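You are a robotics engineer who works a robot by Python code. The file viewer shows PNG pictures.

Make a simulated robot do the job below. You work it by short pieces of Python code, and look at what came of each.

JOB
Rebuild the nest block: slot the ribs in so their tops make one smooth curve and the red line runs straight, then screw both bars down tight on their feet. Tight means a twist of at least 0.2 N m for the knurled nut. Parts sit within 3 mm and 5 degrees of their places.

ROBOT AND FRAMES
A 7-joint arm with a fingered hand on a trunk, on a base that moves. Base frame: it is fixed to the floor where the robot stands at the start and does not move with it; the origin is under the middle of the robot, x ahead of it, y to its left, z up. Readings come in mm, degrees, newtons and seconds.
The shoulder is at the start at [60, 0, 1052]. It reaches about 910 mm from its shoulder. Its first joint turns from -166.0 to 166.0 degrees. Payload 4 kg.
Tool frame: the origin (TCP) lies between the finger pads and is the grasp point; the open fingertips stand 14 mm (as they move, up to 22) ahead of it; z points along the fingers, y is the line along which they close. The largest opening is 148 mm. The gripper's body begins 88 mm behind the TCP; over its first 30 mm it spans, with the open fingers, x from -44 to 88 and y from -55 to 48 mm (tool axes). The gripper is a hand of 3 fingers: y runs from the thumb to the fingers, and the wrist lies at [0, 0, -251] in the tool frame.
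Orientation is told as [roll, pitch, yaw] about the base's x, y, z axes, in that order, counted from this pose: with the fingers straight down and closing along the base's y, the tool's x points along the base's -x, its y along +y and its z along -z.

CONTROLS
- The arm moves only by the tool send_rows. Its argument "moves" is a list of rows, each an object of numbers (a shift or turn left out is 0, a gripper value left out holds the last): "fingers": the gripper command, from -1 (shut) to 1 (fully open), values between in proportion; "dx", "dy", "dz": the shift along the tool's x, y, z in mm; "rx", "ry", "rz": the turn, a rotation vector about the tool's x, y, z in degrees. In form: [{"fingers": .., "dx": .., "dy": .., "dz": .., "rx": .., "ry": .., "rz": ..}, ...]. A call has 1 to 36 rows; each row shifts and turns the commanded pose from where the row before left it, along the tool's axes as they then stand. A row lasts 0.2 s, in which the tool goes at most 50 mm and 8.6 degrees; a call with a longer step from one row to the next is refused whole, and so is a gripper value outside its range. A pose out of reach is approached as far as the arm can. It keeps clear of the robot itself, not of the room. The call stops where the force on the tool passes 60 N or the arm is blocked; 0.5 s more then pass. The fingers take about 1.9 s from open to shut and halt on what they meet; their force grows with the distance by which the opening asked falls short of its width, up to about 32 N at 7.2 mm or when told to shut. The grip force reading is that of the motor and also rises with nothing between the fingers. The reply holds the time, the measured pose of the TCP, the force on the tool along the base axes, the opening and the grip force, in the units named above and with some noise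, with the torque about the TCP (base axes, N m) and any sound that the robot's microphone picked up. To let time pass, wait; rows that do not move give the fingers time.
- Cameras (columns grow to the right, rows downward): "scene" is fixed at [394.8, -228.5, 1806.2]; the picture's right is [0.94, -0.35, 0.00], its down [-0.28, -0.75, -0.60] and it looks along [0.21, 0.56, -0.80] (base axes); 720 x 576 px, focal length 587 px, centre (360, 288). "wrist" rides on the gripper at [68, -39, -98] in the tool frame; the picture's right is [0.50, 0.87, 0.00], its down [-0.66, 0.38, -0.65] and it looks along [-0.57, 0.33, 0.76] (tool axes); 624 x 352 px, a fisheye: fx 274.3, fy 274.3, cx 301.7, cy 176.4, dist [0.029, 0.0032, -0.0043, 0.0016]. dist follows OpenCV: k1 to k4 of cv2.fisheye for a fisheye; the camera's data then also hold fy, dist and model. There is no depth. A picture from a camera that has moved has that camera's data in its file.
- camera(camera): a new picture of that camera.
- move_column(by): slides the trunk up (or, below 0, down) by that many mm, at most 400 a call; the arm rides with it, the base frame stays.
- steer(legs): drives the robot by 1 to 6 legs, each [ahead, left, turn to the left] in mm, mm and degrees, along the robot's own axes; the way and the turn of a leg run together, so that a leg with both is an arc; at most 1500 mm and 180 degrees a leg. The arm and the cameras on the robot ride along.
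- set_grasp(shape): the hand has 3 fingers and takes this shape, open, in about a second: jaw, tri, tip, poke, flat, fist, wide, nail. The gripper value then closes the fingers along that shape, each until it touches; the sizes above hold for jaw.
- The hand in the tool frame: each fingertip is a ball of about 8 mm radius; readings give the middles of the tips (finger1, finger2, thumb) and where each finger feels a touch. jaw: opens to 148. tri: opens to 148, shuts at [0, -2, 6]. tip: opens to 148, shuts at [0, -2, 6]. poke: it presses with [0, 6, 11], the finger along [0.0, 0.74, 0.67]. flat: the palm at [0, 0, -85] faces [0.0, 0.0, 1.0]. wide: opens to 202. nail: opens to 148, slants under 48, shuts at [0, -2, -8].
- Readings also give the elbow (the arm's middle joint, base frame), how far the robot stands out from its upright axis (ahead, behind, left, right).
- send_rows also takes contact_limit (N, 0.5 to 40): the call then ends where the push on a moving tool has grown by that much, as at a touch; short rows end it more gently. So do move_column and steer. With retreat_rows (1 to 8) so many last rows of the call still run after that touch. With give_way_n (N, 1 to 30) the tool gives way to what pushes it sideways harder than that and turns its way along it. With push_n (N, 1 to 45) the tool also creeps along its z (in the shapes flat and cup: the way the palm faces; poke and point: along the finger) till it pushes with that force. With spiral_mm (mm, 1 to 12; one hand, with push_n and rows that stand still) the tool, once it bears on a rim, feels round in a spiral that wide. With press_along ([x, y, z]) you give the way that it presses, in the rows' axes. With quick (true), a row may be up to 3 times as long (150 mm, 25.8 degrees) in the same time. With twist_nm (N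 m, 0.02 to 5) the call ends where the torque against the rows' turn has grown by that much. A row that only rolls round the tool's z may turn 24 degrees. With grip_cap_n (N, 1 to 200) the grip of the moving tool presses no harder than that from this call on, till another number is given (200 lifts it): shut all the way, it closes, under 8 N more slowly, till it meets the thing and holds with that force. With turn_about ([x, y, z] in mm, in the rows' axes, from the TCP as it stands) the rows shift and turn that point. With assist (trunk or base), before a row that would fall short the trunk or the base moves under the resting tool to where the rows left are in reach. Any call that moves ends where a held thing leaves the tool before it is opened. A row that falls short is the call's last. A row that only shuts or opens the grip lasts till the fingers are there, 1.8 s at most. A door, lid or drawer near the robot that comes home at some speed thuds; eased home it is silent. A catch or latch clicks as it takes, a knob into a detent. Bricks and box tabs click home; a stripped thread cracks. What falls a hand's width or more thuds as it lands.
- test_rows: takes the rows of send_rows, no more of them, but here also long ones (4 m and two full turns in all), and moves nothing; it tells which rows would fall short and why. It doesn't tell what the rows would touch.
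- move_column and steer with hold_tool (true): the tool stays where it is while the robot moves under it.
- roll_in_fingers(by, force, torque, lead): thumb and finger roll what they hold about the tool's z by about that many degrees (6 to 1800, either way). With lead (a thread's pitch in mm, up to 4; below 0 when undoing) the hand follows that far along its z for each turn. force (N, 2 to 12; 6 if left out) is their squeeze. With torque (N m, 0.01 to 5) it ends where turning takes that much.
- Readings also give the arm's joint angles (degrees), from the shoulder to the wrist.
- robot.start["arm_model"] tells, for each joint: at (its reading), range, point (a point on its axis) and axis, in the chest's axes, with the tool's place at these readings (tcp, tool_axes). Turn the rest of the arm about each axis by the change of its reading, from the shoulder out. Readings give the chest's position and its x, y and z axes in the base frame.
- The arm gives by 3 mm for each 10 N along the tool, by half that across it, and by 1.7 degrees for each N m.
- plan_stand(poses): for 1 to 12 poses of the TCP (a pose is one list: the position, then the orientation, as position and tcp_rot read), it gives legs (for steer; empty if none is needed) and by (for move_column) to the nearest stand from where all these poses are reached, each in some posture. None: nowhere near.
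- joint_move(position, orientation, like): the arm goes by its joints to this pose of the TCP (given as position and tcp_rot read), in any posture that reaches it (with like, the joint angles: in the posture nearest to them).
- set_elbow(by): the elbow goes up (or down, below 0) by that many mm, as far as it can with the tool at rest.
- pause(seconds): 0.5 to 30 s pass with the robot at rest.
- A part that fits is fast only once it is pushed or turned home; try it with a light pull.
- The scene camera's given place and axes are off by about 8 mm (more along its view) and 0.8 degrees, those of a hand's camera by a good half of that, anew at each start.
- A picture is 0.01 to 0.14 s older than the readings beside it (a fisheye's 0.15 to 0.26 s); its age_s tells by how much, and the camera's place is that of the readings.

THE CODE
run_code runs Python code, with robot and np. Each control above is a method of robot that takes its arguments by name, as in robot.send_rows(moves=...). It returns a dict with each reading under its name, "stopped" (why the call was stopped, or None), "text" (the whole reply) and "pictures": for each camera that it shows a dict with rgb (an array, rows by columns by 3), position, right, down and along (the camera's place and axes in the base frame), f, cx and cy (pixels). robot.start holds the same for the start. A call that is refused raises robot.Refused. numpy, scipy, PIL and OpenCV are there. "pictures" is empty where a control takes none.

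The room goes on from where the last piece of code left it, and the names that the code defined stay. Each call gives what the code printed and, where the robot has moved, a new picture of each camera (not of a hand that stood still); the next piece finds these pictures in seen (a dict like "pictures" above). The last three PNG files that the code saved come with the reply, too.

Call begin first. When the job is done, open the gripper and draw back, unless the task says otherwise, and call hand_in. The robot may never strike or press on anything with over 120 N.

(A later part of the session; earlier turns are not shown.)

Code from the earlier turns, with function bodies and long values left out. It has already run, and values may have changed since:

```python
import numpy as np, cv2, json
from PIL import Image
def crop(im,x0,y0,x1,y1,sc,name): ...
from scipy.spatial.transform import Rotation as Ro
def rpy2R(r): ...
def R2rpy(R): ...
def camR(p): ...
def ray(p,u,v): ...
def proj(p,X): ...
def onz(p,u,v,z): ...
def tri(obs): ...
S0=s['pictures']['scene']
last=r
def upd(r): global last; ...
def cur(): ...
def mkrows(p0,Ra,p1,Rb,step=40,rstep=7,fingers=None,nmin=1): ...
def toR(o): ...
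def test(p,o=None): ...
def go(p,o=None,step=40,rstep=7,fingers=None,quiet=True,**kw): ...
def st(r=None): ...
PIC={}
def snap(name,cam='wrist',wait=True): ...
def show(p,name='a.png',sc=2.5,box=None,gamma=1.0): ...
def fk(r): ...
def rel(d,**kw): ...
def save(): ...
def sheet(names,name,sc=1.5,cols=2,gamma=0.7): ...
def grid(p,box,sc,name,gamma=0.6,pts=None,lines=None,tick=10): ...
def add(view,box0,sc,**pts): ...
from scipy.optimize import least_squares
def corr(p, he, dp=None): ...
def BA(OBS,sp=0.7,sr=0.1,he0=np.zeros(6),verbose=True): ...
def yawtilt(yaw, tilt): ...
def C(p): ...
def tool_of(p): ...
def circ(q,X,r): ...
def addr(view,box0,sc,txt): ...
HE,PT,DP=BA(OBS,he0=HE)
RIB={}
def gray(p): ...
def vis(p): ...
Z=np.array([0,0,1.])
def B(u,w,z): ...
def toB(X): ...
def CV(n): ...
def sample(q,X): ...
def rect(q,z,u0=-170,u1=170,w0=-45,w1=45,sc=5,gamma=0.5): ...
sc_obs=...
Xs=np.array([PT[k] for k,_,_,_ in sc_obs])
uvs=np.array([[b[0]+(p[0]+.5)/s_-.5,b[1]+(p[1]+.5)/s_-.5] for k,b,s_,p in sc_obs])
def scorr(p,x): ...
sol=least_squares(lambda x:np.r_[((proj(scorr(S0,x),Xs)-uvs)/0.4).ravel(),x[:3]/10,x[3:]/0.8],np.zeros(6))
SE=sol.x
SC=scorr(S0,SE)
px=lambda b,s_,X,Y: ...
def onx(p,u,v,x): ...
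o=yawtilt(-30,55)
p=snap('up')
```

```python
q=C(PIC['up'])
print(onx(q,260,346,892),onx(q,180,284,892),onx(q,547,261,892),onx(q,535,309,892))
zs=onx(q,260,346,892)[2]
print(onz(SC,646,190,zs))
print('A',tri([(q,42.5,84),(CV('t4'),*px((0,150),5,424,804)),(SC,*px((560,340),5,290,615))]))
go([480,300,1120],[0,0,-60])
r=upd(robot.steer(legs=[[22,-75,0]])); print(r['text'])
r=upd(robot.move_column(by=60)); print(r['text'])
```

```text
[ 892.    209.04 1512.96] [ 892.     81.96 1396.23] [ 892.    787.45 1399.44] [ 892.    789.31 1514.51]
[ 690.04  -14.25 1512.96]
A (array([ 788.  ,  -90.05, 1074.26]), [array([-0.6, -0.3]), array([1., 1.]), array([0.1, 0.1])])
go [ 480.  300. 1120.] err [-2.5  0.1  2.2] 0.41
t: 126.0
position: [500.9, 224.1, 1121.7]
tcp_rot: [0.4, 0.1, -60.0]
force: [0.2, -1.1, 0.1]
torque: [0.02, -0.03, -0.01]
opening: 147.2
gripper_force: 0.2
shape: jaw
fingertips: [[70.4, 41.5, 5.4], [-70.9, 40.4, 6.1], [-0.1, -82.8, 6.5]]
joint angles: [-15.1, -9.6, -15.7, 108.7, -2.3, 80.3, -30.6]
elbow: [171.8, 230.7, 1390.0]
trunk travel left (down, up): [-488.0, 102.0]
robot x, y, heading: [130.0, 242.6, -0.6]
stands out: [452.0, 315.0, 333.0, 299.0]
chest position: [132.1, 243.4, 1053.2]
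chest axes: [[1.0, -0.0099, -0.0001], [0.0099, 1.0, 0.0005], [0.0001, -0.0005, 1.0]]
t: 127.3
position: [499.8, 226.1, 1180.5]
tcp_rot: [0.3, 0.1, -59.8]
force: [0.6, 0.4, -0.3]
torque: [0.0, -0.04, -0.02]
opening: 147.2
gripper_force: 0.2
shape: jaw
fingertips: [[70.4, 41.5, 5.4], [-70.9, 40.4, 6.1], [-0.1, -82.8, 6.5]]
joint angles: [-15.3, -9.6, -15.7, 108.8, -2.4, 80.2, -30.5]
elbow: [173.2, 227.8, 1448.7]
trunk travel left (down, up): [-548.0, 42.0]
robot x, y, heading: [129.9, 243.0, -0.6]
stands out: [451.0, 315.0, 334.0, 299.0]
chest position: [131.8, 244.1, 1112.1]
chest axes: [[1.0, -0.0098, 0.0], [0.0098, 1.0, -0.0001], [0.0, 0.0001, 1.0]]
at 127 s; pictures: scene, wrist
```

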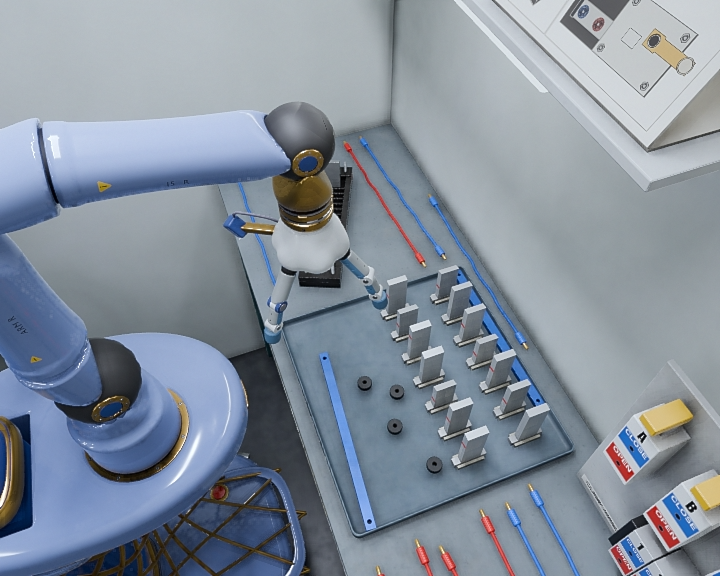

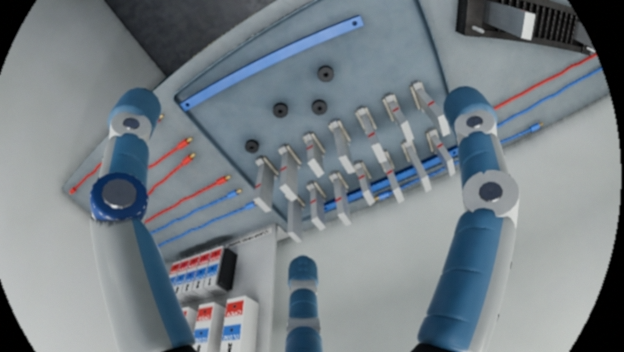

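```python
NAMES=[a+str(i) for a in 'AB' for i in range(1,8)]
ORDER=['B2','A3','A7','B5','A1','B7','A6','B3','A4','B6','B1','A2','B4','A5']
FLIP={'B2','B7','A4'}
for n in NAMES:
    a,b=PT[n+'a'],PT[n+'b']
    RIB[n]=dict(x=677.4 if n[0]=='A' else 782.6,y=(a[1]+b[1])/2,top=(a[2]+b[2])/2+0.2,slope=(b[2]-a[2])/12*(-1 if n in FLIP else 1),
                n=np.array([0,-1. if n in FLIP else 1.,0]),red=936.7-3.6*ORDER.index(n)-854,slot=ORDER.index(n)+1)
    RIB[n]['h']=RIB[n]['top']-854
    print(n,{k:np.round(v,2) for k,v in RIB[n].items()})
EF=np.array([np.sqrt(3)/2,0.5,0]); EA=np.array([0.5,-np.sqrt(3)/2,0]); EZ=np.array([0,0,1.])
PINCH=-15*EF+6*EZ
def pinchR(n,th):
    th=np.radians(th); n=np.array(n,float)
    ef=n*np.cos(th)+Z*np.sin(th); ez=n*np.sin(th)-Z*np.cos(th); ea=np.cross(ef,ez)
    return np.c_[ef,ea,ez]@np.c_[EF,EA,EZ].T
def pose():
    p=snap('_',wait=False); t,Rt=tool_of(p); return 0.75*t+0.25*cur()[0],Rt,p
def fine(p,R,tol=0.8,n=3,**kw):
    for i in range(n):
        t,Rt,_=pose(); e=p-t; ea=np.degrees(np.linalg.norm(Ro.from_matrix(Rt.T@R).as_rotvec()))
        if np.linalg.norm(e)<tol and ea<0.3: break
        r=upd(robot.send_rows(moves=mkrows(t,Rt,p,R,step=10,rstep=3),**kw))
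        if r['stopped']: print('STOPPED',r['stopped']); break
    t,Rt,pic=pose(); return t,Rt,pic
def ribsegs(rb):
    h,sl=rb['h'],rb['slope']; S=[]
    T=lambda a,b:np.array([a,b,h+sl*a])
    for b in(-18,18): S.append((T(-6,b),T(6,b)))
    for a in(-6,6):
        S.append((T(a,-18),T(a,18)))
        for b in(-18,18): S.append((T(a,b),np.array([a,b,12.])))
    for sg in(-1,1):
        for a in(-6,6):
            S.append((np.array([a,18.*sg,12]),np.array([a,29.*sg,12]))); S.append((np.array([a,29.*sg,12]),np.array([a,29.*sg,0])))
        S.append((np.array([-6,29.*sg,12]),np.array([6,29.*sg,12]))); S.append((np.array([-6,29.*sg,0]),np.array([6,29.*sg,0])))
    for a in(-6,6): S.append((np.array([a,-29.,0]),np.array([a,29.,0])))
    S.append((np.array([-6,-18,rb['red']+1.35]),np.array([6,-18,rb['red']-1.35])))
    return S
def ribframe(n): return np.c_[n,np.cross(n,Z),Z]
def draw(q,S,o,M): return [proj(q,o+np.linspace(a,b,8)@M.T) for a,b in S]
def fo(op): return op/74-1
upd(robot.set_grasp(shape='tri'))
rb=RIB['A1']; R=pinchR(rb['n'],30); print(R2rpy(R))
P=np.array([rb['x'],rb['y'],rb['top']-12])-R@PINCH
print(test(P+[0,0,60],R))
go(P+[0,0,120],R,fingers=fo(60)); go(P+[0,0,45],R)
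t,Rt,p=fine(P+[0,0,45],R); st(); print(t-P)
q=C(p); o=np.array([rb['x'],rb['y'],854.])
grid(p,(150,20,500,300),4,'a.png',gamma=1,lines=draw(q,ribsegs(rb),o,ribframe(rb['n']))+[circ(q,t+Rt@f,8) for f in last['fingertips']])
```

```text
A1 {'x': np.float64(677.4), 'y': np.float64(359.31), 'top': np.float64(961.29), 'slope': np.float64(-0.03), 'n': array([0., 1., 0.]), 'red': np.float64(68.3), 'slot': np.int64(5), 'h': np.float64(107.29)}
A2 {'x': np.float64(677.4), 'y': np.float64(306.92), 'top': np.float64(939.69), 'slope': np.float64(-0.38), 'n': array([0., 1., 0.]), 'red': np.float64(43.1), 'slot': np.int64(12), 'h': np.float64(85.69)}
A3 {'x': np.float64(677.4), 'y': np.float64(254.78), 'top': np.float64(958.95), 'slope': np.float64(0.08), 'n': array([0., 1., 0.]), 'red': np.float64(79.1), 'slot': np.int64(2), 'h': np.float64(104.95)}
A4 {'x': np.float64(677.4), 'y': np.float64(202.72), 'top': np.float64(952.57), 'slope': np.float64(-0.2), 'n': array([ 0., -1.,  0.]), 'red': np.float64(53.9), 'slot': np.int64(9), 'h': np.float64(98.57)}
A5 {'x': np.float64(677.4), 'y': np.float64(150.5), 'top': np.float64(927.62), 'slope': np.float64(-0.38), 'n': array([0., 1., 0.]), 'red': np.float64(35.9), 'slot': np.int64(14), 'h': np.float64(73.62)}
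A6 {'x': np.float64(677.4), 'y': np.float64(98.44), 'top': np.float64(958.1), 'slope': np.float64(-0.14), 'n': array([0., 1., 0.]), 'red': np.float64(61.1), 'slot': np.int64(7), 'h': np.float64(104.1)}
A7 {'x': np.float64(677.4), 'y': np.float64(46.51), 'top': np.float64(959.94), 'slope': np.float64(0.02), 'n': array([0., 1., 0.]), 'red': np.float64(75.5), 'slot': np.int64(3), 'h': np.float64(105.94)}
B1 {'x': np.float64(782.6), 'y': np.float64(359.19), 'top': np.float64(944.46), 'slope': np.float64(-0.28), 'n': array([0., 1., 0.]), 'red': np.float64(46.7), 'slot': np.int64(11), 'h': np.float64(90.46)}
B2 {'x': np.float64(782.6), 'y': np.float64(306.97), 'top': np.float64(956.6), 'slope': np.float64(0.14), 'n': array([ 0., -1.,  0.]), 'red': np.float64(82.7), 'slot': np.int64(1), 'h': np.float64(102.6)}
B3 {'x': np.float64(782.6), 'y': np.float64(254.85), 'top': np.float64(955.64), 'slope': np.float64(-0.16), 'n': array([0., 1., 0.]), 'red': np.float64(57.5), 'slot': np.int64(8), 'h': np.float64(101.64)}
B4 {'x': np.float64(782.6), 'y': np.float64(202.47), 'top': np.float64(933.23), 'slope': np.float64(-0.35), 'n': array([0., 1., 0.]), 'red': np.float64(39.5), 'slot': np.int64(13), 'h': np.float64(79.23)}
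B5 {'x': np.float64(782.6), 'y': np.float64(150.51), 'top': np.float64(960.46), 'slope': np.float64(0.03), 'n': array([0., 1., 0.]), 'red': np.float64(71.9), 'slot': np.int64(4), 'h': np.float64(106.46)}
B6 {'x': np.float64(782.6), 'y': np.float64(98.2), 'top': np.float64(948.12), 'slope': np.float64(-0.2), 'n': array([0., 1., 0.]), 'red': np.float64(50.3), 'slot': np.int64(10), 'h': np.float64(94.12)}
B7 {'x': np.float64(782.6), 'y': np.float64(46.31), 'top': np.float64(959.6), 'slope': np.float64(-0.12), 'n': array([ 0., -1.,  0.]), 'red': np.float64(64.7), 'slot': np.int64(6), 'h': np.float64(105.6)}
[ 16.1   25.66 -56.31]
every row is in reach
fingertips at the last pose, as now bent (base frame): [[678.0, 442.0, 1059.0], [748.0, 336.0, 997.0], [606.0, 336.0, 997.0]]
go [ 677.4   369.3  1081.99] err [ 4.6  -3.1   2.51] 0.11
go [ 677.4   369.3  1006.99] err [-2.3   0.8  -1.29] 0.38
{'t': 132.4, 'position': [677.0, 369.2, 1005.9], 'tcp_rot': [16.3, 25.8, -56.4], 'force': [0.1, -0.4, -0.7], 'torque': [0.02, -0.03, 0.0], 'opening': 60.5, 'gripper_force': 0.0, 'fingertips': [[31.9, 18.7, 6.2], [-32.0, 18.5, 6.2], [0.1, -38.0, 5.9]], 'joint angles': [-8.0, 30.7, -10.1, 95.6, 41.0, 62.0, -53.6]}
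[-0.97 -0.6  45.69]
at 132 s; pictures: scene, wrist, a.png
```

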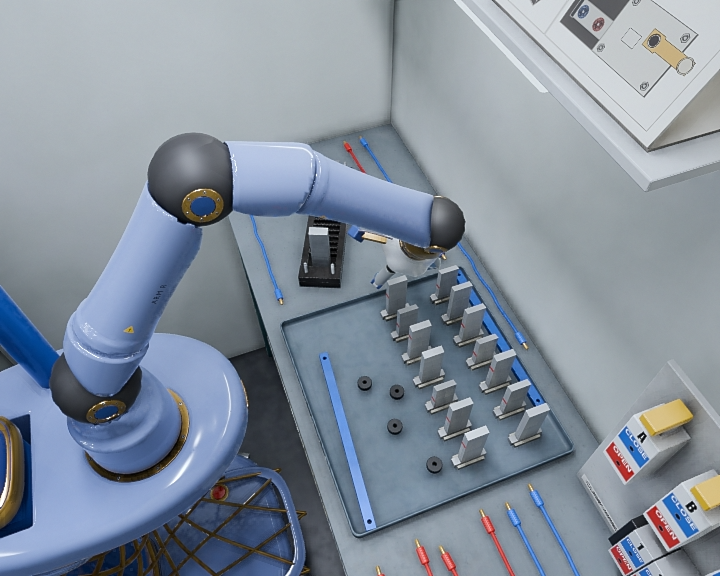

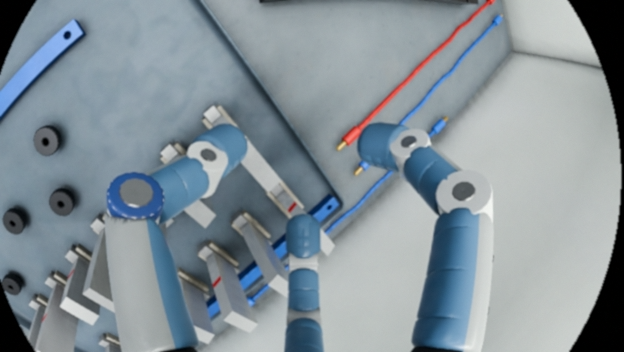

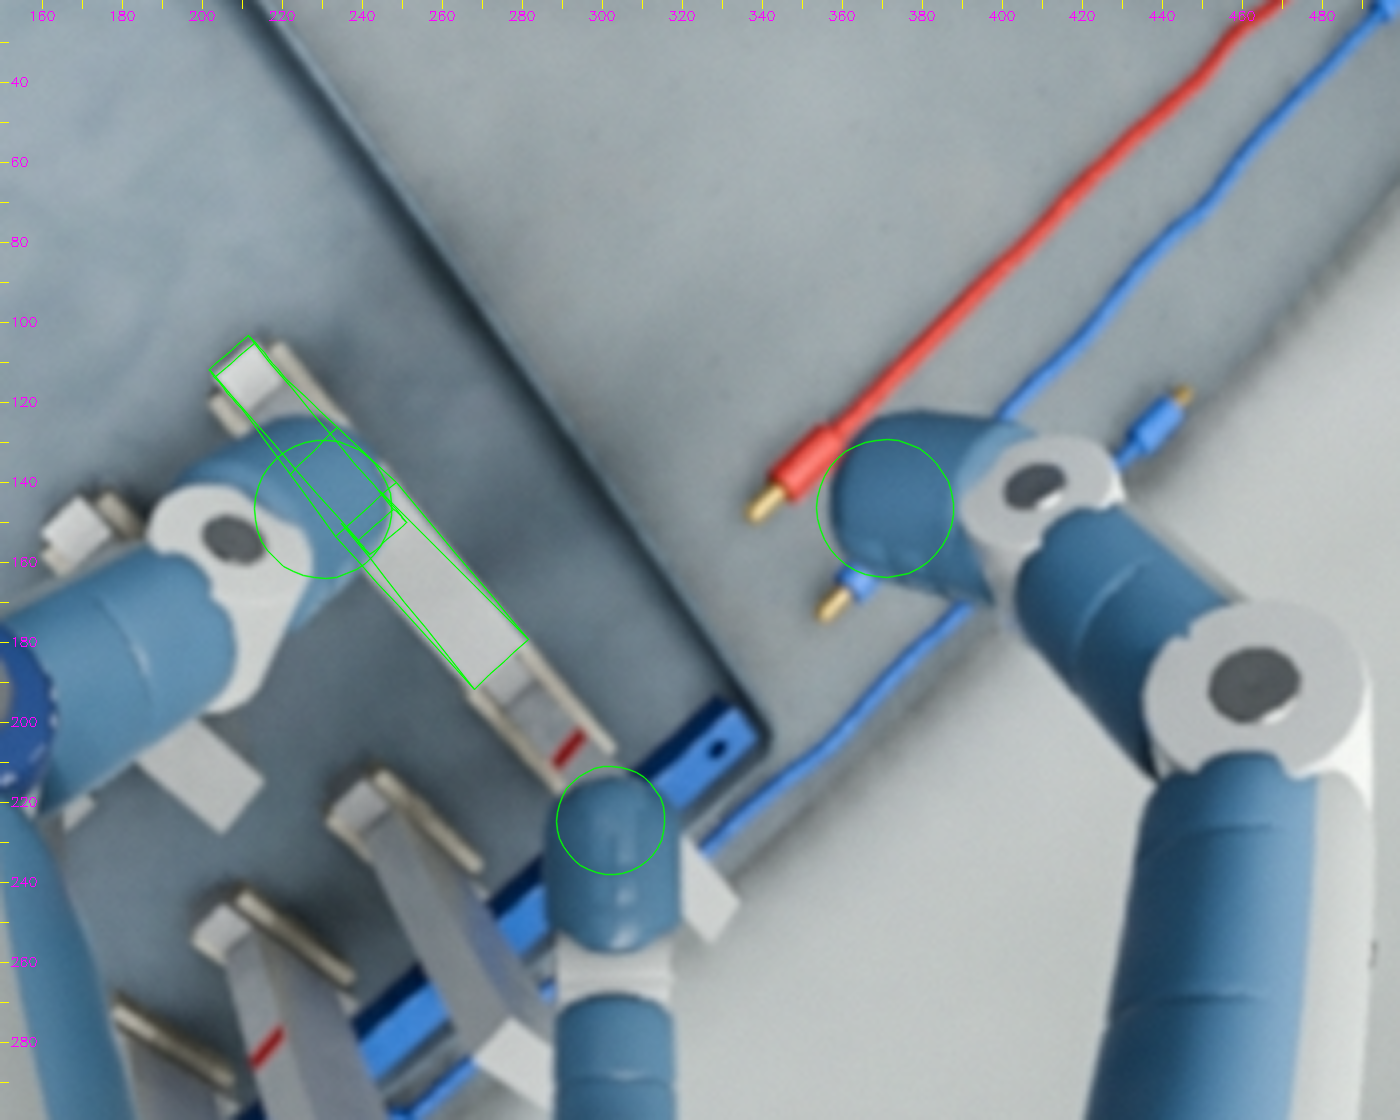

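```python
go(P,R,step=10,contact_limit=4)
t,Rt,p=fine(P,R); st(); print(t-P)
ims=[]
def view(p,rb=None,o=None,M=None,box=(150,60,450,260),sc=3,tips=True,extra=[],gamma=1):
    q=C(p); t,Rt=tool_of(p); L=list(extra)
    if rb is not None: L+=draw(q,ribsegs(rb),o,M)
    if tips: L+=[circ(q,t+Rt@f,8) for f in p['tips']]
    return grid(p,box,sc,None,gamma=gamma,lines=L)
ims.append(view(p,rb,o,ribframe(rb['n'])))
for op in [50,45,41]:
    r=upd(robot.send_rows(moves=[{'fingers':fo(op)}],grip_cap_n=12)); p=snap('g%d'%op); print(op); st()
    ims.append(view(p,rb,o,ribframe(rb['n'])))
print(r['text'])
Image.fromarray(np.vstack([np.hstack(ims[:2]),np.hstack(ims[2:])])).save('a.png')
```

```text
{'t': 136.3, 'position': [678.0, 369.6, 960.5], 'tcp_rot': [16.6, 25.5, -56.2], 'force': [-0.1, -0.4, 0.6], 'torque': [0.03, 0.0, -0.03], 'opening': 60.5, 'gripper_force': 0.1, 'fingertips': [[31.9, 18.7, 6.2], [-32.0, 18.5, 6.2], [0.1, -38.0, 5.9]], 'joint angles': [-8.0, 34.7, -9.8, 98.2, 44.3, 56.6, -58.9]}
[-0.91  0.72 -0.43]
50
{'t': 137.9, 'position': [677.0, 369.3, 962.4], 'tcp_rot': [16.6, 25.3, -56.1], 'force': [0.3, -0.4, 0.0], 'torque': [0.01, -0.01, 0.02], 'opening': 50.1, 'gripper_force': 0.0, 'fingertips': [[27.7, 16.3, 5.1], [-29.1, 16.9, 6.1], [0.4, -32.9, 6.0]], 'joint angles': [-8.0, 34.6, -9.8, 98.1, 44.2, 56.7, -58.8]}
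45
{'t': 139.3, 'position': [677.1, 369.3, 962.5], 'tcp_rot': [16.6, 25.3, -56.1], 'force': [1.0, -0.4, 0.7], 'torque': [-0.01, -0.06, 0.05], 'opening': 42.4, 'gripper_force': 1.6, 'fingertips': [[22.7, 12.5, 5.5], [-23.8, 15.1, 5.9], [-0.8, -29.1, 5.3]], 'joint angles': [-8.0, 34.6, -9.8, 98.1, 44.2, 56.7, -58.8]}
41
{'t': 140.5, 'position': [677.0, 369.2, 962.7], 'tcp_rot': [16.6, 25.3, -56.1], 'force': [0.4, 0.1, 0.1], 'torque': [-0.04, 0.03, -0.01], 'opening': 39.0, 'gripper_force': 1.2, 'fingertips': [[21.8, 13.3, 4.4], [-24.3, 13.8, 5.7], [-0.1, -28.9, 6.0]], 'joint angles': [-8.0, 34.6, -9.9, 98.1, 44.2, 56.7, -58.8]}
t: 140.0
position: [676.9, 369.3, 962.4]
tcp_rot: [16.6, 25.3, -56.1]
force: [1.5, 0.4, 0.7]
mean force: [0.55, -0.03, 0.32]
torque: [0.0, 0.0, -0.01]
opening: 40.0
gripper_force: 1.2
shape: tri
fingertips: [[19.8, 11.8, 5.4], [-23.3, 13.8, 5.4], [-0.1, -28.9, 6.0]]
touch: [-, [-20.0, 9.8, 6.5], [-3.0, -23.5, 5.7]]
joint angles: [-8.0, 34.6, -9.8, 98.1, 44.2, 56.7, -58.8]
elbow: [409.1, 265.8, 1367.1]
joints allow a turn about the tool's z of: [240.0, -190.0]
trunk travel left (down, up): [-548.0, 42.0]
robot x, y, heading: [129.9, 243.0, -0.6]
stands out: [607.0, 315.0, 334.0, 299.0]
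chest position: [131.9, 244.0, 1112.4]
chest axes: [[1.0, -0.0098, -0.0001], [0.0098, 1.0, -0.0001], [0.0001, 0.0001, 1.0]]
at 141 s; pictures: scene, wrist, a.png
```

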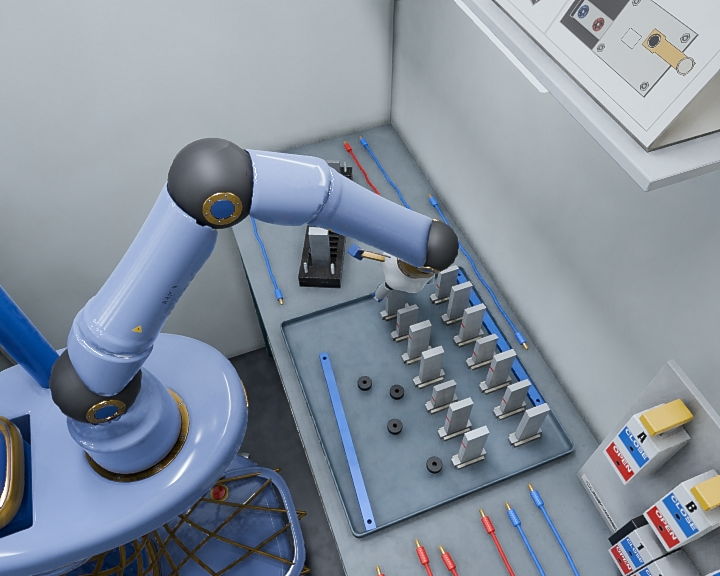

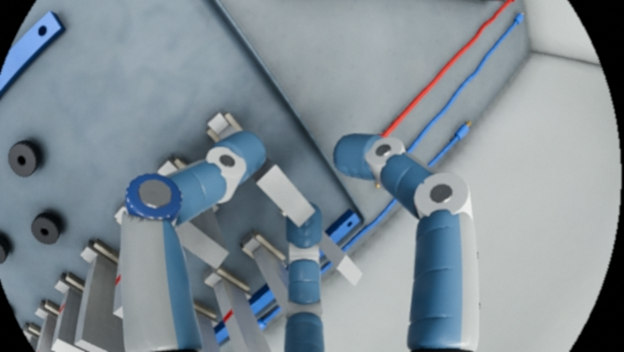

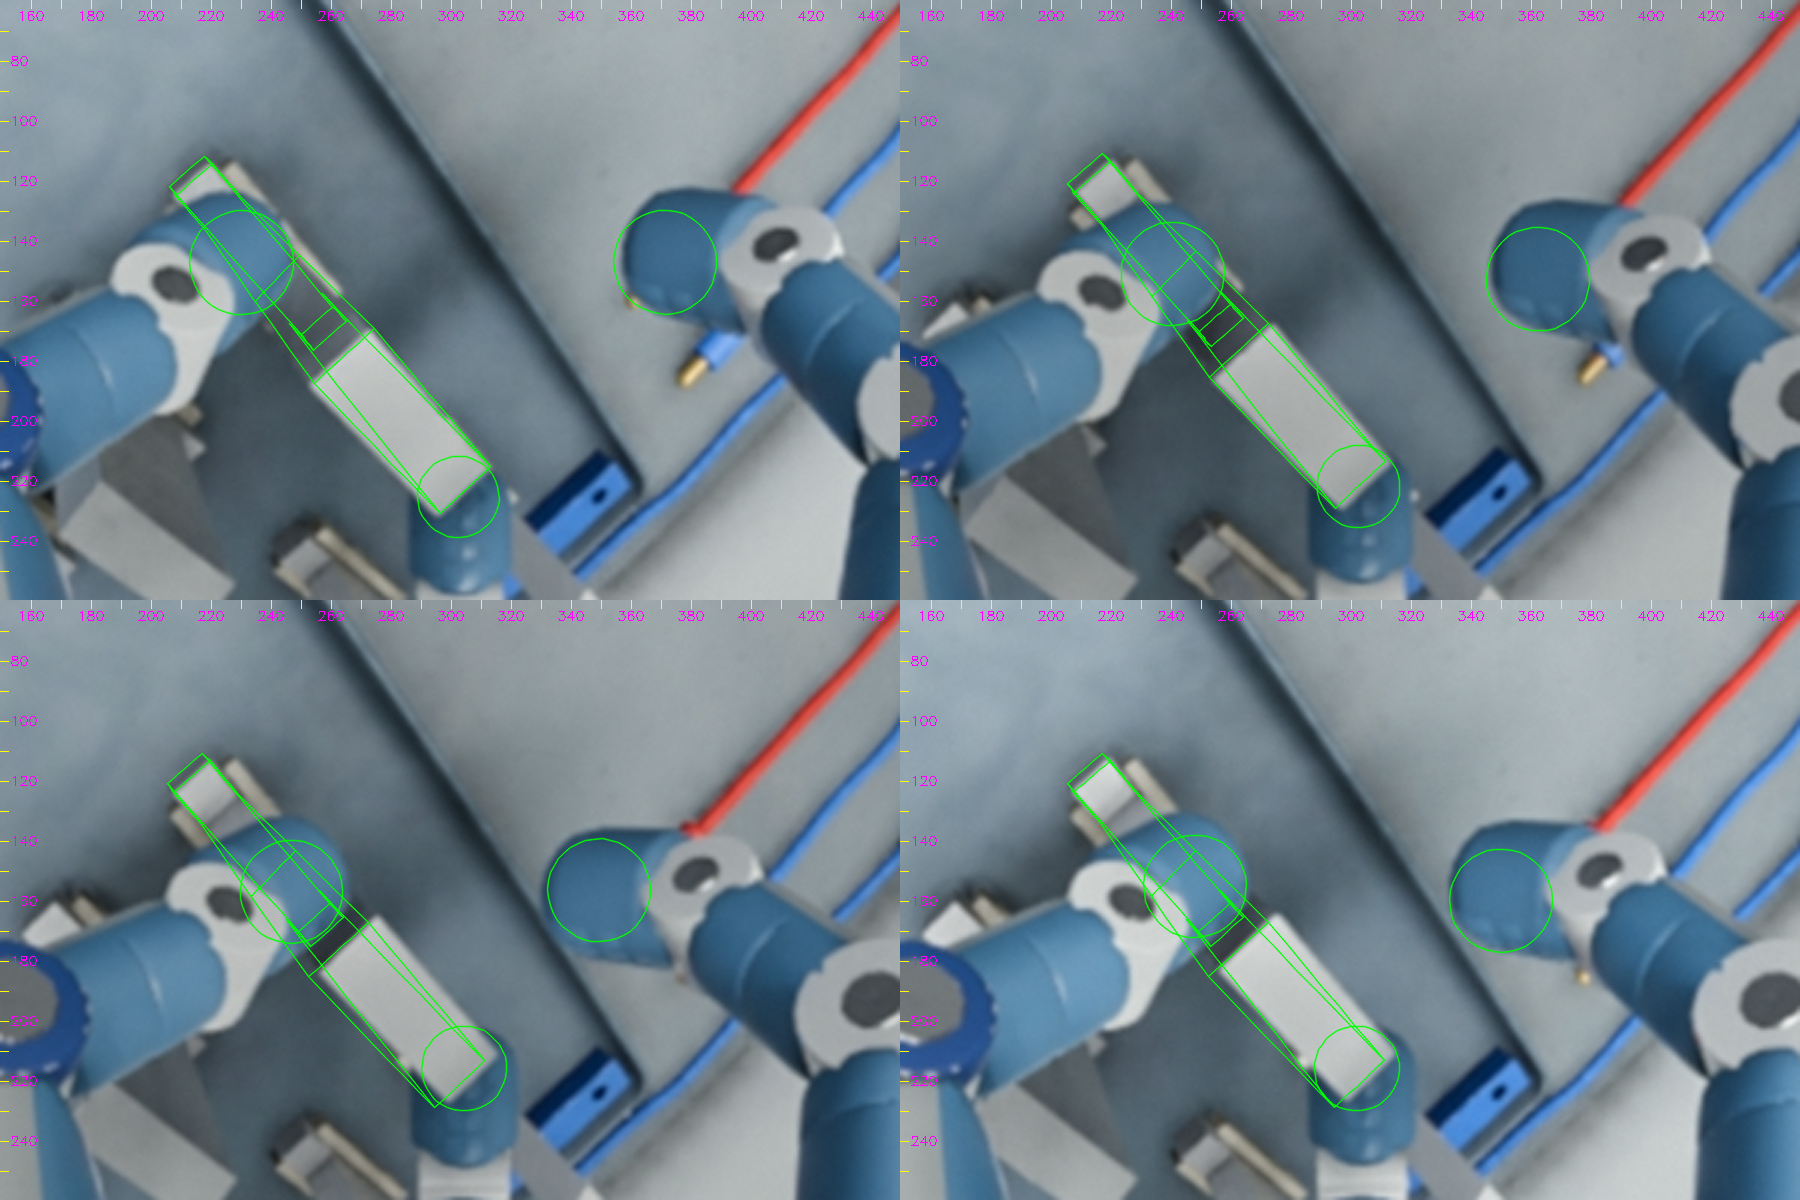

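```python
ims=[]
def touch(r):
    return [l for l in r['text'].split('\n') if l.startswith('touch') or l.startswith('mean force')]
for op in [37,33,29,25]:
    r=upd(robot.send_rows(moves=[{'fingers':fo(op)}],grip_cap_n=12)); p=snap('g%d'%op); print(op,last['opening'],last['gripper_force'],last['fingertips'],touch(last))
    ims.append(view(p,rb,o,ribframe(rb['n'])))
    if last['gripper_force']>8: break
while len(ims)<4: ims.append(ims[0]*0)
Image.fromarray(np.vstack([np.hstack(ims[:2]),np.hstack(ims[2:])])).save('a.png')
```

```text
37 38.2 6.2 [[19.0, 10.6, 4.0], [-23.1, 13.8, 5.7], [-0.2, -28.2, 6.3]] ['mean force: [0.58, -0.01, -0.2]', 'touch: [-, [-20.8, 8.9, 5.5], [-2.2, -23.4, 6.0]]']
33 34.5 7.0 [[10.1, 6.2, 0.9], [-21.5, 14.9, 5.8], [0.5, -26.6, 5.9]] ['mean force: [-0.48, -0.35, -0.14]', 'touch: [-, [-18.9, 9.3, 6.6], [-3.1, -22.0, 5.3]]']
29 33.5 12.7 [[5.6, 4.2, -1.2], [-20.8, 14.4, 5.9], [0.3, -27.9, 5.8]] ['mean force: [0.11, -0.77, -0.22]', 'touch: [-, [-18.5, 10.3, 6.1], [-2.0, -20.9, 5.6]]']
at 144 s; pictures: scene, wrist, a.png
```

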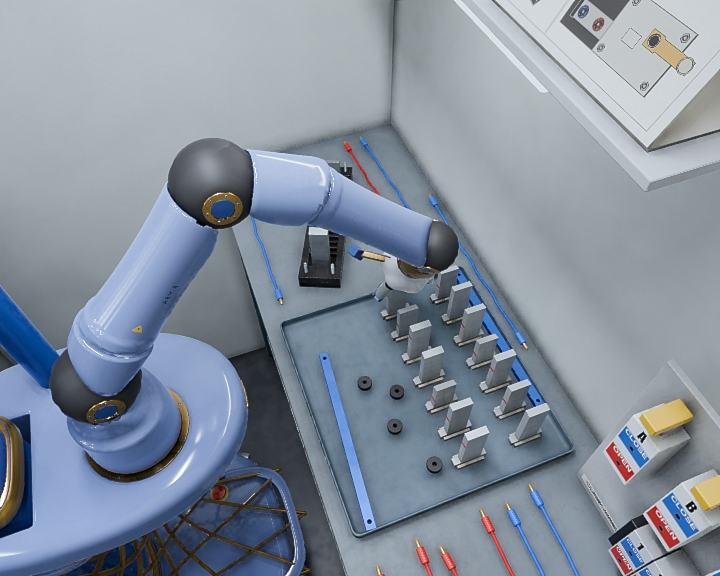

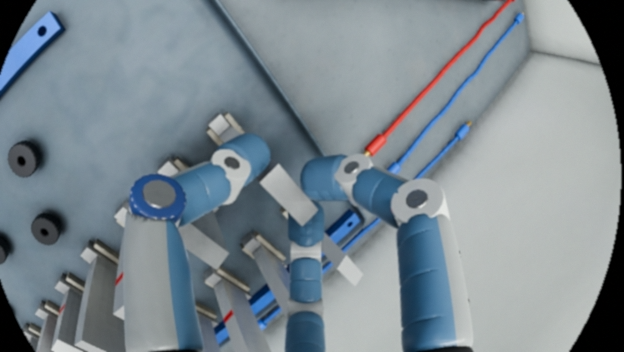

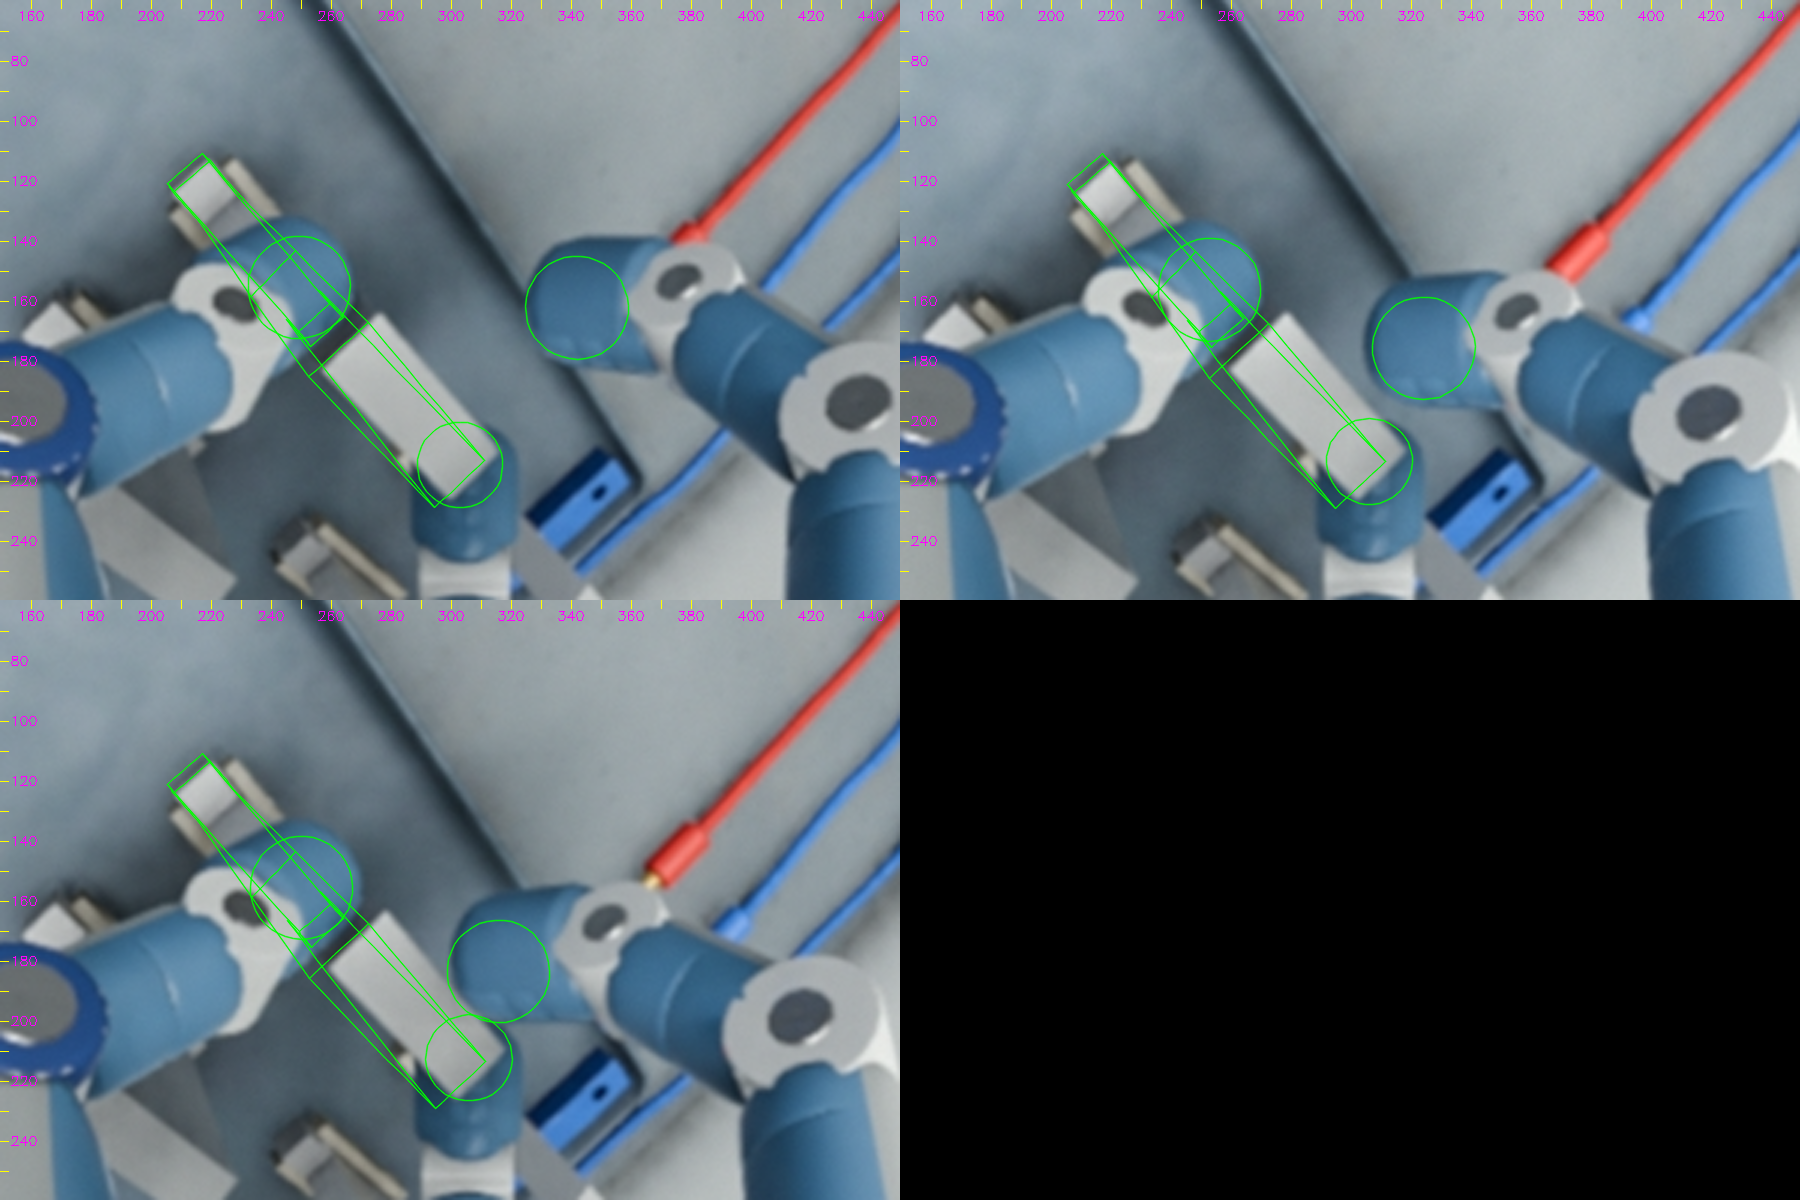

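```python
ims=[]
upd(robot.pause(seconds=3)); p=snap('h0'); print(last['opening'],last['gripper_force'],last['fingertips'],touch(last)); ims.append(view(p,rb,o,ribframe(rb['n'])))
for k in range(2):
    t0=pose()[0]
    r=go(cur()[0]+[0,0,10],step=4); upd(robot.pause(seconds=1)); p=snap('h%d'%(k+1)); print(last['opening'],last['gripper_force'],last['fingertips'],touch(last))
    ims.append(view(p,rb,o+tool_of(p)[0]-tool_of(PIC['h0'])[0],ribframe(rb['n'])))
ims.append(view(p,tips=False))
Image.fromarray(np.vstack([np.hstack(ims[:2]),np.hstack(ims[2:])])).save('a.png')
```

```text
34.0 11.9 [[7.1, 4.2, -1.2], [-21.5, 14.4, 6.1], [0.3, -27.9, 5.8]] ['mean force: [0.1, -0.32, 0.31]', 'touch: [-, [-19.1, 10.2, 5.6], [-2.5, -21.8, 5.9]]']
34.9 12.0 [[7.1, 4.2, -1.2], [-22.1, 12.9, 7.2], [0.3, -27.9, 5.8]] ['mean force: [-0.03, -0.21, -1.68]', 'touch: [-, [-19.8, 9.3, 5.7], [-3.3, -22.8, 5.9]]']
34.9 12.5 [[7.1, 4.2, -1.2], [-22.1, 12.9, 7.2], [0.3, -27.9, 5.8]] ['mean force: [0.07, -0.24, -1.28]', 'touch: [-, [-19.9, 9.0, 6.1], [-2.9, -23.2, 5.8]]']
at 153 s; pictures: scene, wrist, a.png
```

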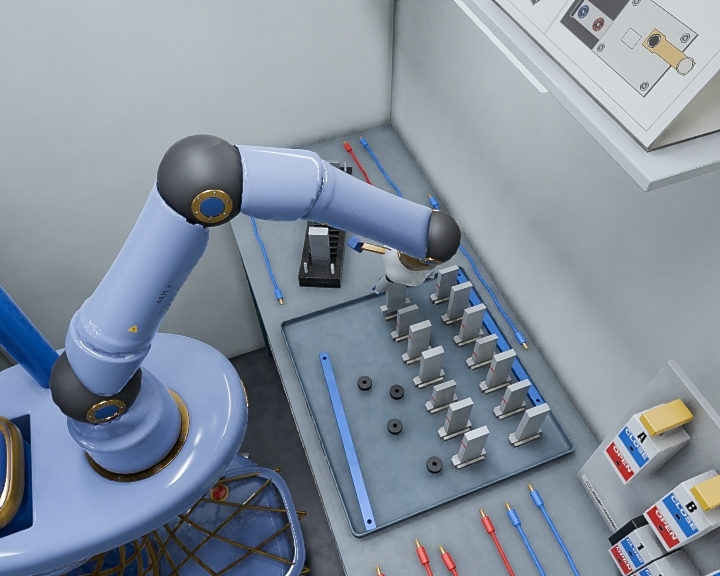

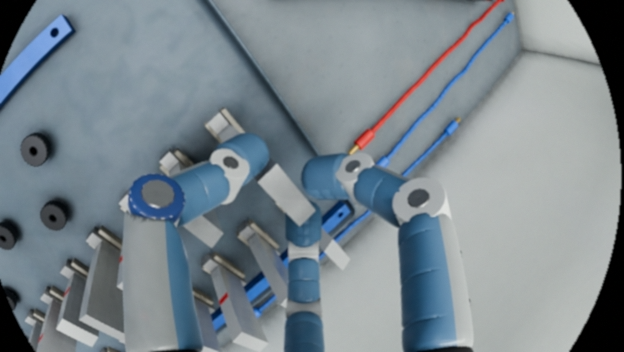

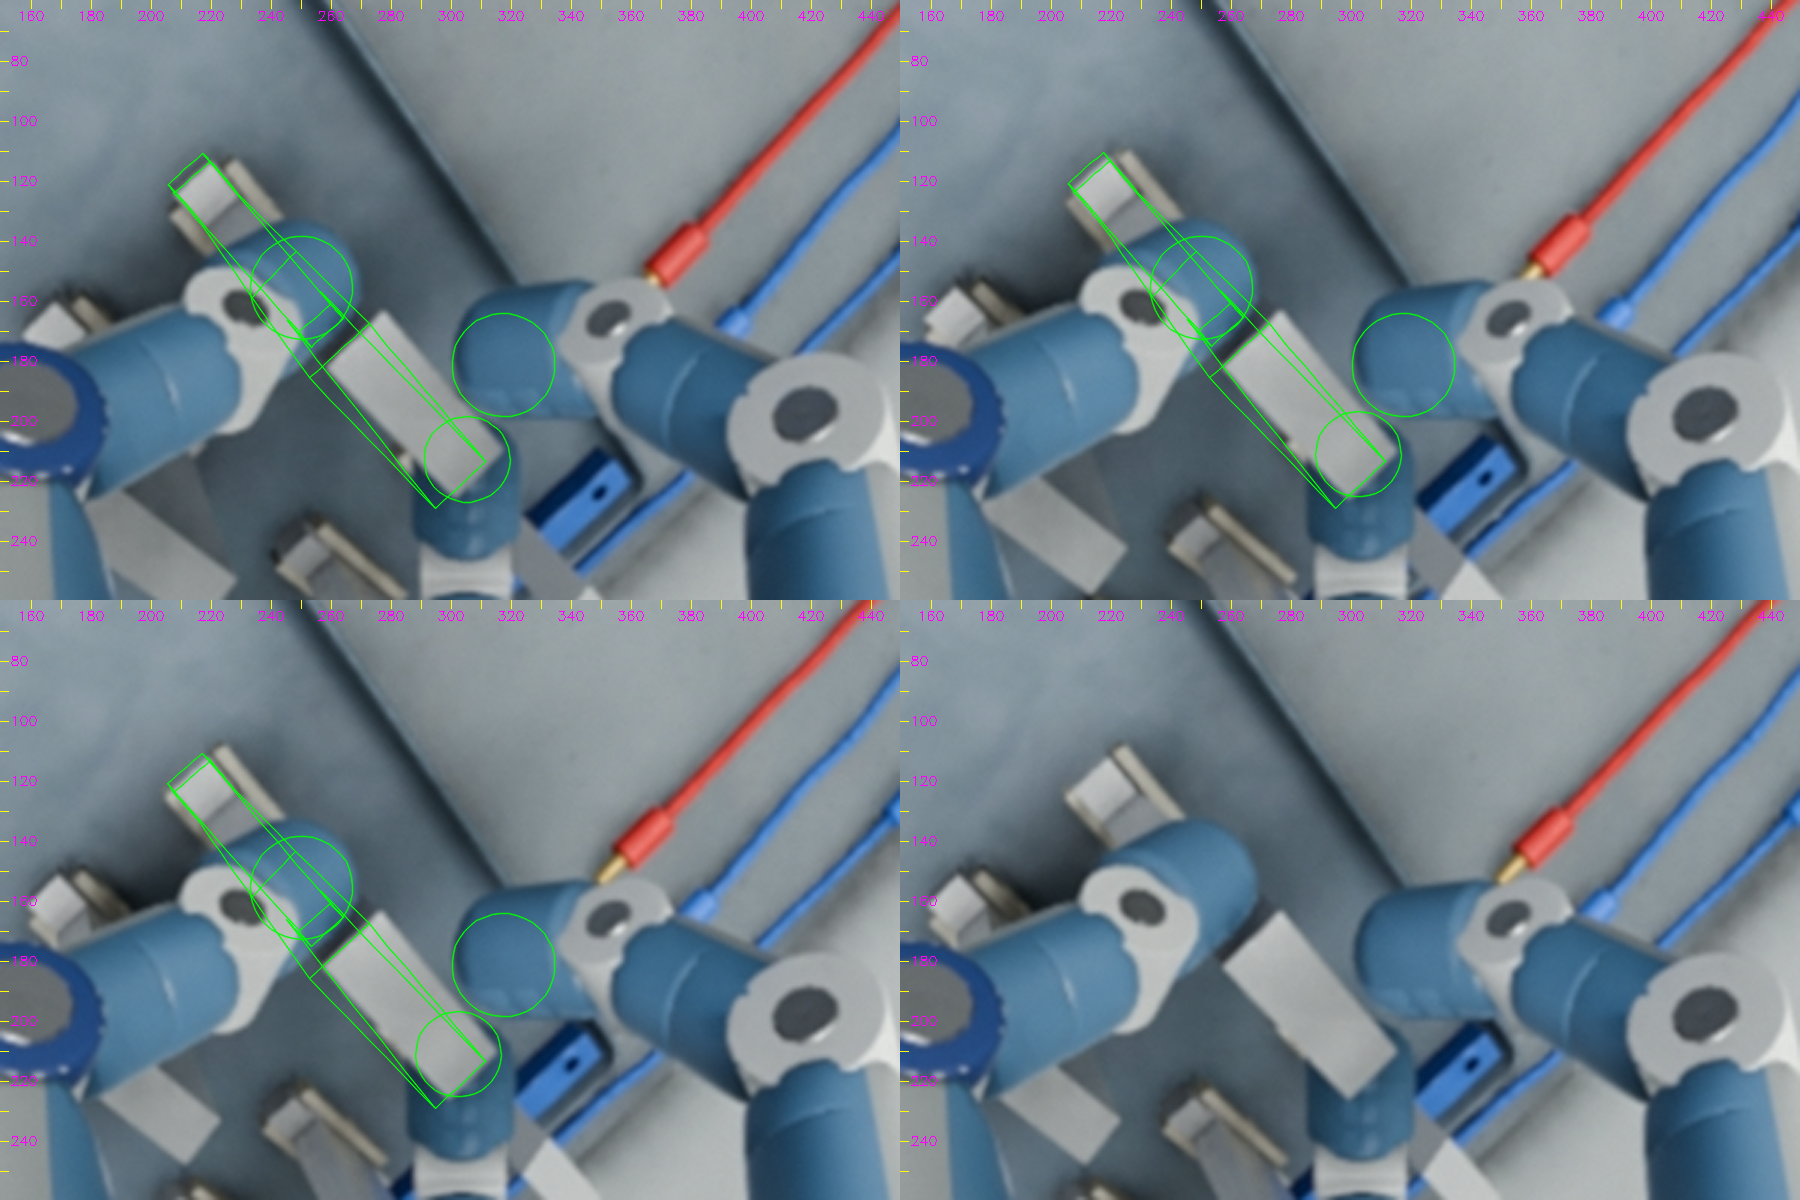

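```python
from scipy.ndimage import map_coordinates, gaussian_filter
def lum(p,g=1.0):
    im=p['rgb'].astype(float)/255
    return (0.6*im[...,0]+0.4*im[...,1])**g
def edge_meas(I,q,X,T,N,pol,rng=3.0,thr=0.02):
    # X points, T tangents, N outward directions (3D); pol=+1: brighter inside, -1 darker inside, 0 either
    uv=proj(q,X); t=proj(q,X+0.3*T)-uv; t/=np.linalg.norm(t,axis=1)[:,None]
    n=np.c_[t[:,1],-t[:,0]]; sg=np.sign(np.sum((proj(q,X+0.3*N)-uv)*n,1)); n*=sg[:,None]
    ss=np.arange(-rng-0.5,rng+0.51,0.25); pr=0
    for k in(-0.7,0,0.7):
        P=uv[:,None,:]+ss[None,:,None]*n[:,None,:]+k*t[:,None,:]
        pr=pr+map_coordinates(I,[P[...,1],P[...,0]],order=3,mode='nearest')/3
    g=(pr[:,:-4]-pr[:,4:]); sm=ss[2:-2]
    g=np.where(pol[:,None]==0,np.abs(g),g*pol[:,None])
    i=np.argmax(g*np.exp(-0.5*(sm/(1.5*rng))**2),1); ar=np.arange(len(X))
    ok=(i>0)&(i<len(sm)-1)&(g[ar,i]>thr)&(uv[:,0]>3)&(uv[:,0]<620)&(uv[:,1]>3)&(uv[:,1]<348); i=np.clip(i,1,len(sm)-2)
    a,b,c=g[ar,i-1],g[ar,i],g[ar,i+1]; den=a-2*b+c
    off=sm[i]+0.25*np.clip(0.5*(a-c)/np.where(np.abs(den)<1e-9,-1e-9,den),-1,1)
    return uv+off[:,None]*n,n,ok,b
def segpts(S):
    X=[];T=[];N=[];P=[];G=[]
    for j,(a,b,nn,pol,k) in enumerate(S):
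        a=np.array(a,float);b=np.array(b,float)
        for f in (np.arange(k)+0.5)/k:
            X.append(a+(b-a)*f);T.append((b-a)/np.linalg.norm(b-a));N.append(nn);P.append(pol);G.append(j)
    return np.array(X),np.array(T),np.array(N,float),np.array(P),np.array(G)
def ribedges(rb):
    h,sl=rb['h'],rb['slope']; T=lambda a,b:(a,b,h+sl*a)
    S=[(T(-4.5,-18),T(4.5,-18),(0,-1,0),1,6),(T(-4.5,18),T(4.5,18),(0,1,0),1,6),(T(-6,-16),T(-6,16),(-1,0,0),1,14),(T(6,-16),T(6,16),(1,0,0),1,14),
       ((-4,-29,12),(4,-29,12),(0,-1,0),1,6),((-6,-27,12),(-6,-19,12),(-1,0,0),1,6),((6,-27,12),(6,-19,12),(1,0,0),1,6)]
    return segpts(S)
def posed(o,M,x,piv):
    M2=M@Ro.from_rotvec(np.radians(x[3:6])).as_matrix()
    return o+M@piv+M@x[:3]-M2@piv,M2
def fitrib(p,rb,o,M,sig=(3,3,0.7,2,3,3),rngs=(7,4,2,1.5),q=None):
    q=q or C(p); I=lum(p); X,T,N,P,G=ribedges(rb); piv=np.array([0,0,rb['h']-10]); x=np.zeros(7); sig=np.r_[sig,0.2]
    for rng in rngs:
        o2,M2=posed(o,M,x,piv)
        m,n,ok,stg=edge_meas(I,q,o2+X@M2.T,T@M2.T,N@M2.T,P,rng=rng if rng<3 else rng)
        def f(x):
            o2,M2=posed(o,M,x,piv)
            return np.r_[((np.sum((proj(q,o2+X@M2.T)-m)*n,1)+x[6])/0.25)[ok],x/sig]
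        sol=least_squares(f,x,loss='cauchy',f_scale=1.5); x=sol.x
    o2,M2=posed(o,M,x,piv); res=np.sum((proj(q,o2+X@M2.T)-m)*n,1)+x[6]
    info=dict(x=x,res=[(int(np.sum(ok&(G==j))),round(float(np.median(res[ok&(G==j)])),2) if np.any(ok&(G==j)) else None) for j in range(G.max()+1)],pts=m[ok])
    return o2,M2,info
def angs(M,M0): return np.degrees(Ro.from_matrix(M0.T@M).as_rotvec())
M0=ribframe(rb['n']); ims=[]
for nm in ['g50','h0','h1','h2']:
    p=PIC[nm]; oo=o+(tool_of(p)[0]-tool_of(PIC['h0'])[0])*(nm[0]=='h')
    o2,M2,info=fitrib(p,rb,oo,M0); print(nm,o2-oo,angs(M2,M0),info['x'],info['res'])
    ims.append(grid(p,(190,100,340,240),6,None,gamma=1,lines=draw(C(p),ribsegs(rb),o2,M2)))
Image.fromarray(np.vstack([np.hstack(ims[:2]),np.hstack(ims[2:])])).save('a.png')
c=[grid(PIC[n],b,14,None,gamma=0.45) for n,b in [('t1',(260,95,350,130)),('t2',(280,93,370,128)),('t3',(250,92,340,127))]]
Image.fromarray(np.vstack(c)).save('b.png')
```

```text
g50 [-0.67  0.7   2.6 ] [ 0.15 -0.11 -0.55] [ 0.51 -0.92  2.6   0.15 -0.11 -0.55  0.03] [(6, 0.02), (6, 0.04), (14, -0.06), (14, -0.07), (6, 0.04), (6, 0.32), (6, 0.81)]
h0 [-0.61  0.36  3.28] [ 0.54  1.52 -1.29] [ 2.93 -1.56  3.24  0.54  1.52 -1.29 -0.12] [(6, -0.01), (6, 0.04), (14, -0.08), (14, -0.03), (6, 0.01), (6, 0.23), (6, 0.39)]
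h1 [-1.59 -0.16  2.82] [ 0.15  1.47 -0.28] [ 2.34 -1.85  2.79  0.15  1.47 -0.28 -0.08] [(6, 0.0), (6, -0.01), (12, -0.05), (14, -0.02), (6, -0.04), (6, 0.18), (6, 0.12)]
h2 [-1.61  0.01  2.84] [ 0.16  1.37 -0.1 ] [ 2.33 -1.89  2.81  0.16  1.37 -0.1  -0.09] [(6, -0.0), (6, 0.0), (14, -0.09), (14, -0.09), (6, 0.02), (6, 0.17), (6, 0.16)]
at 153 s; pictures: a.png, b.png
```

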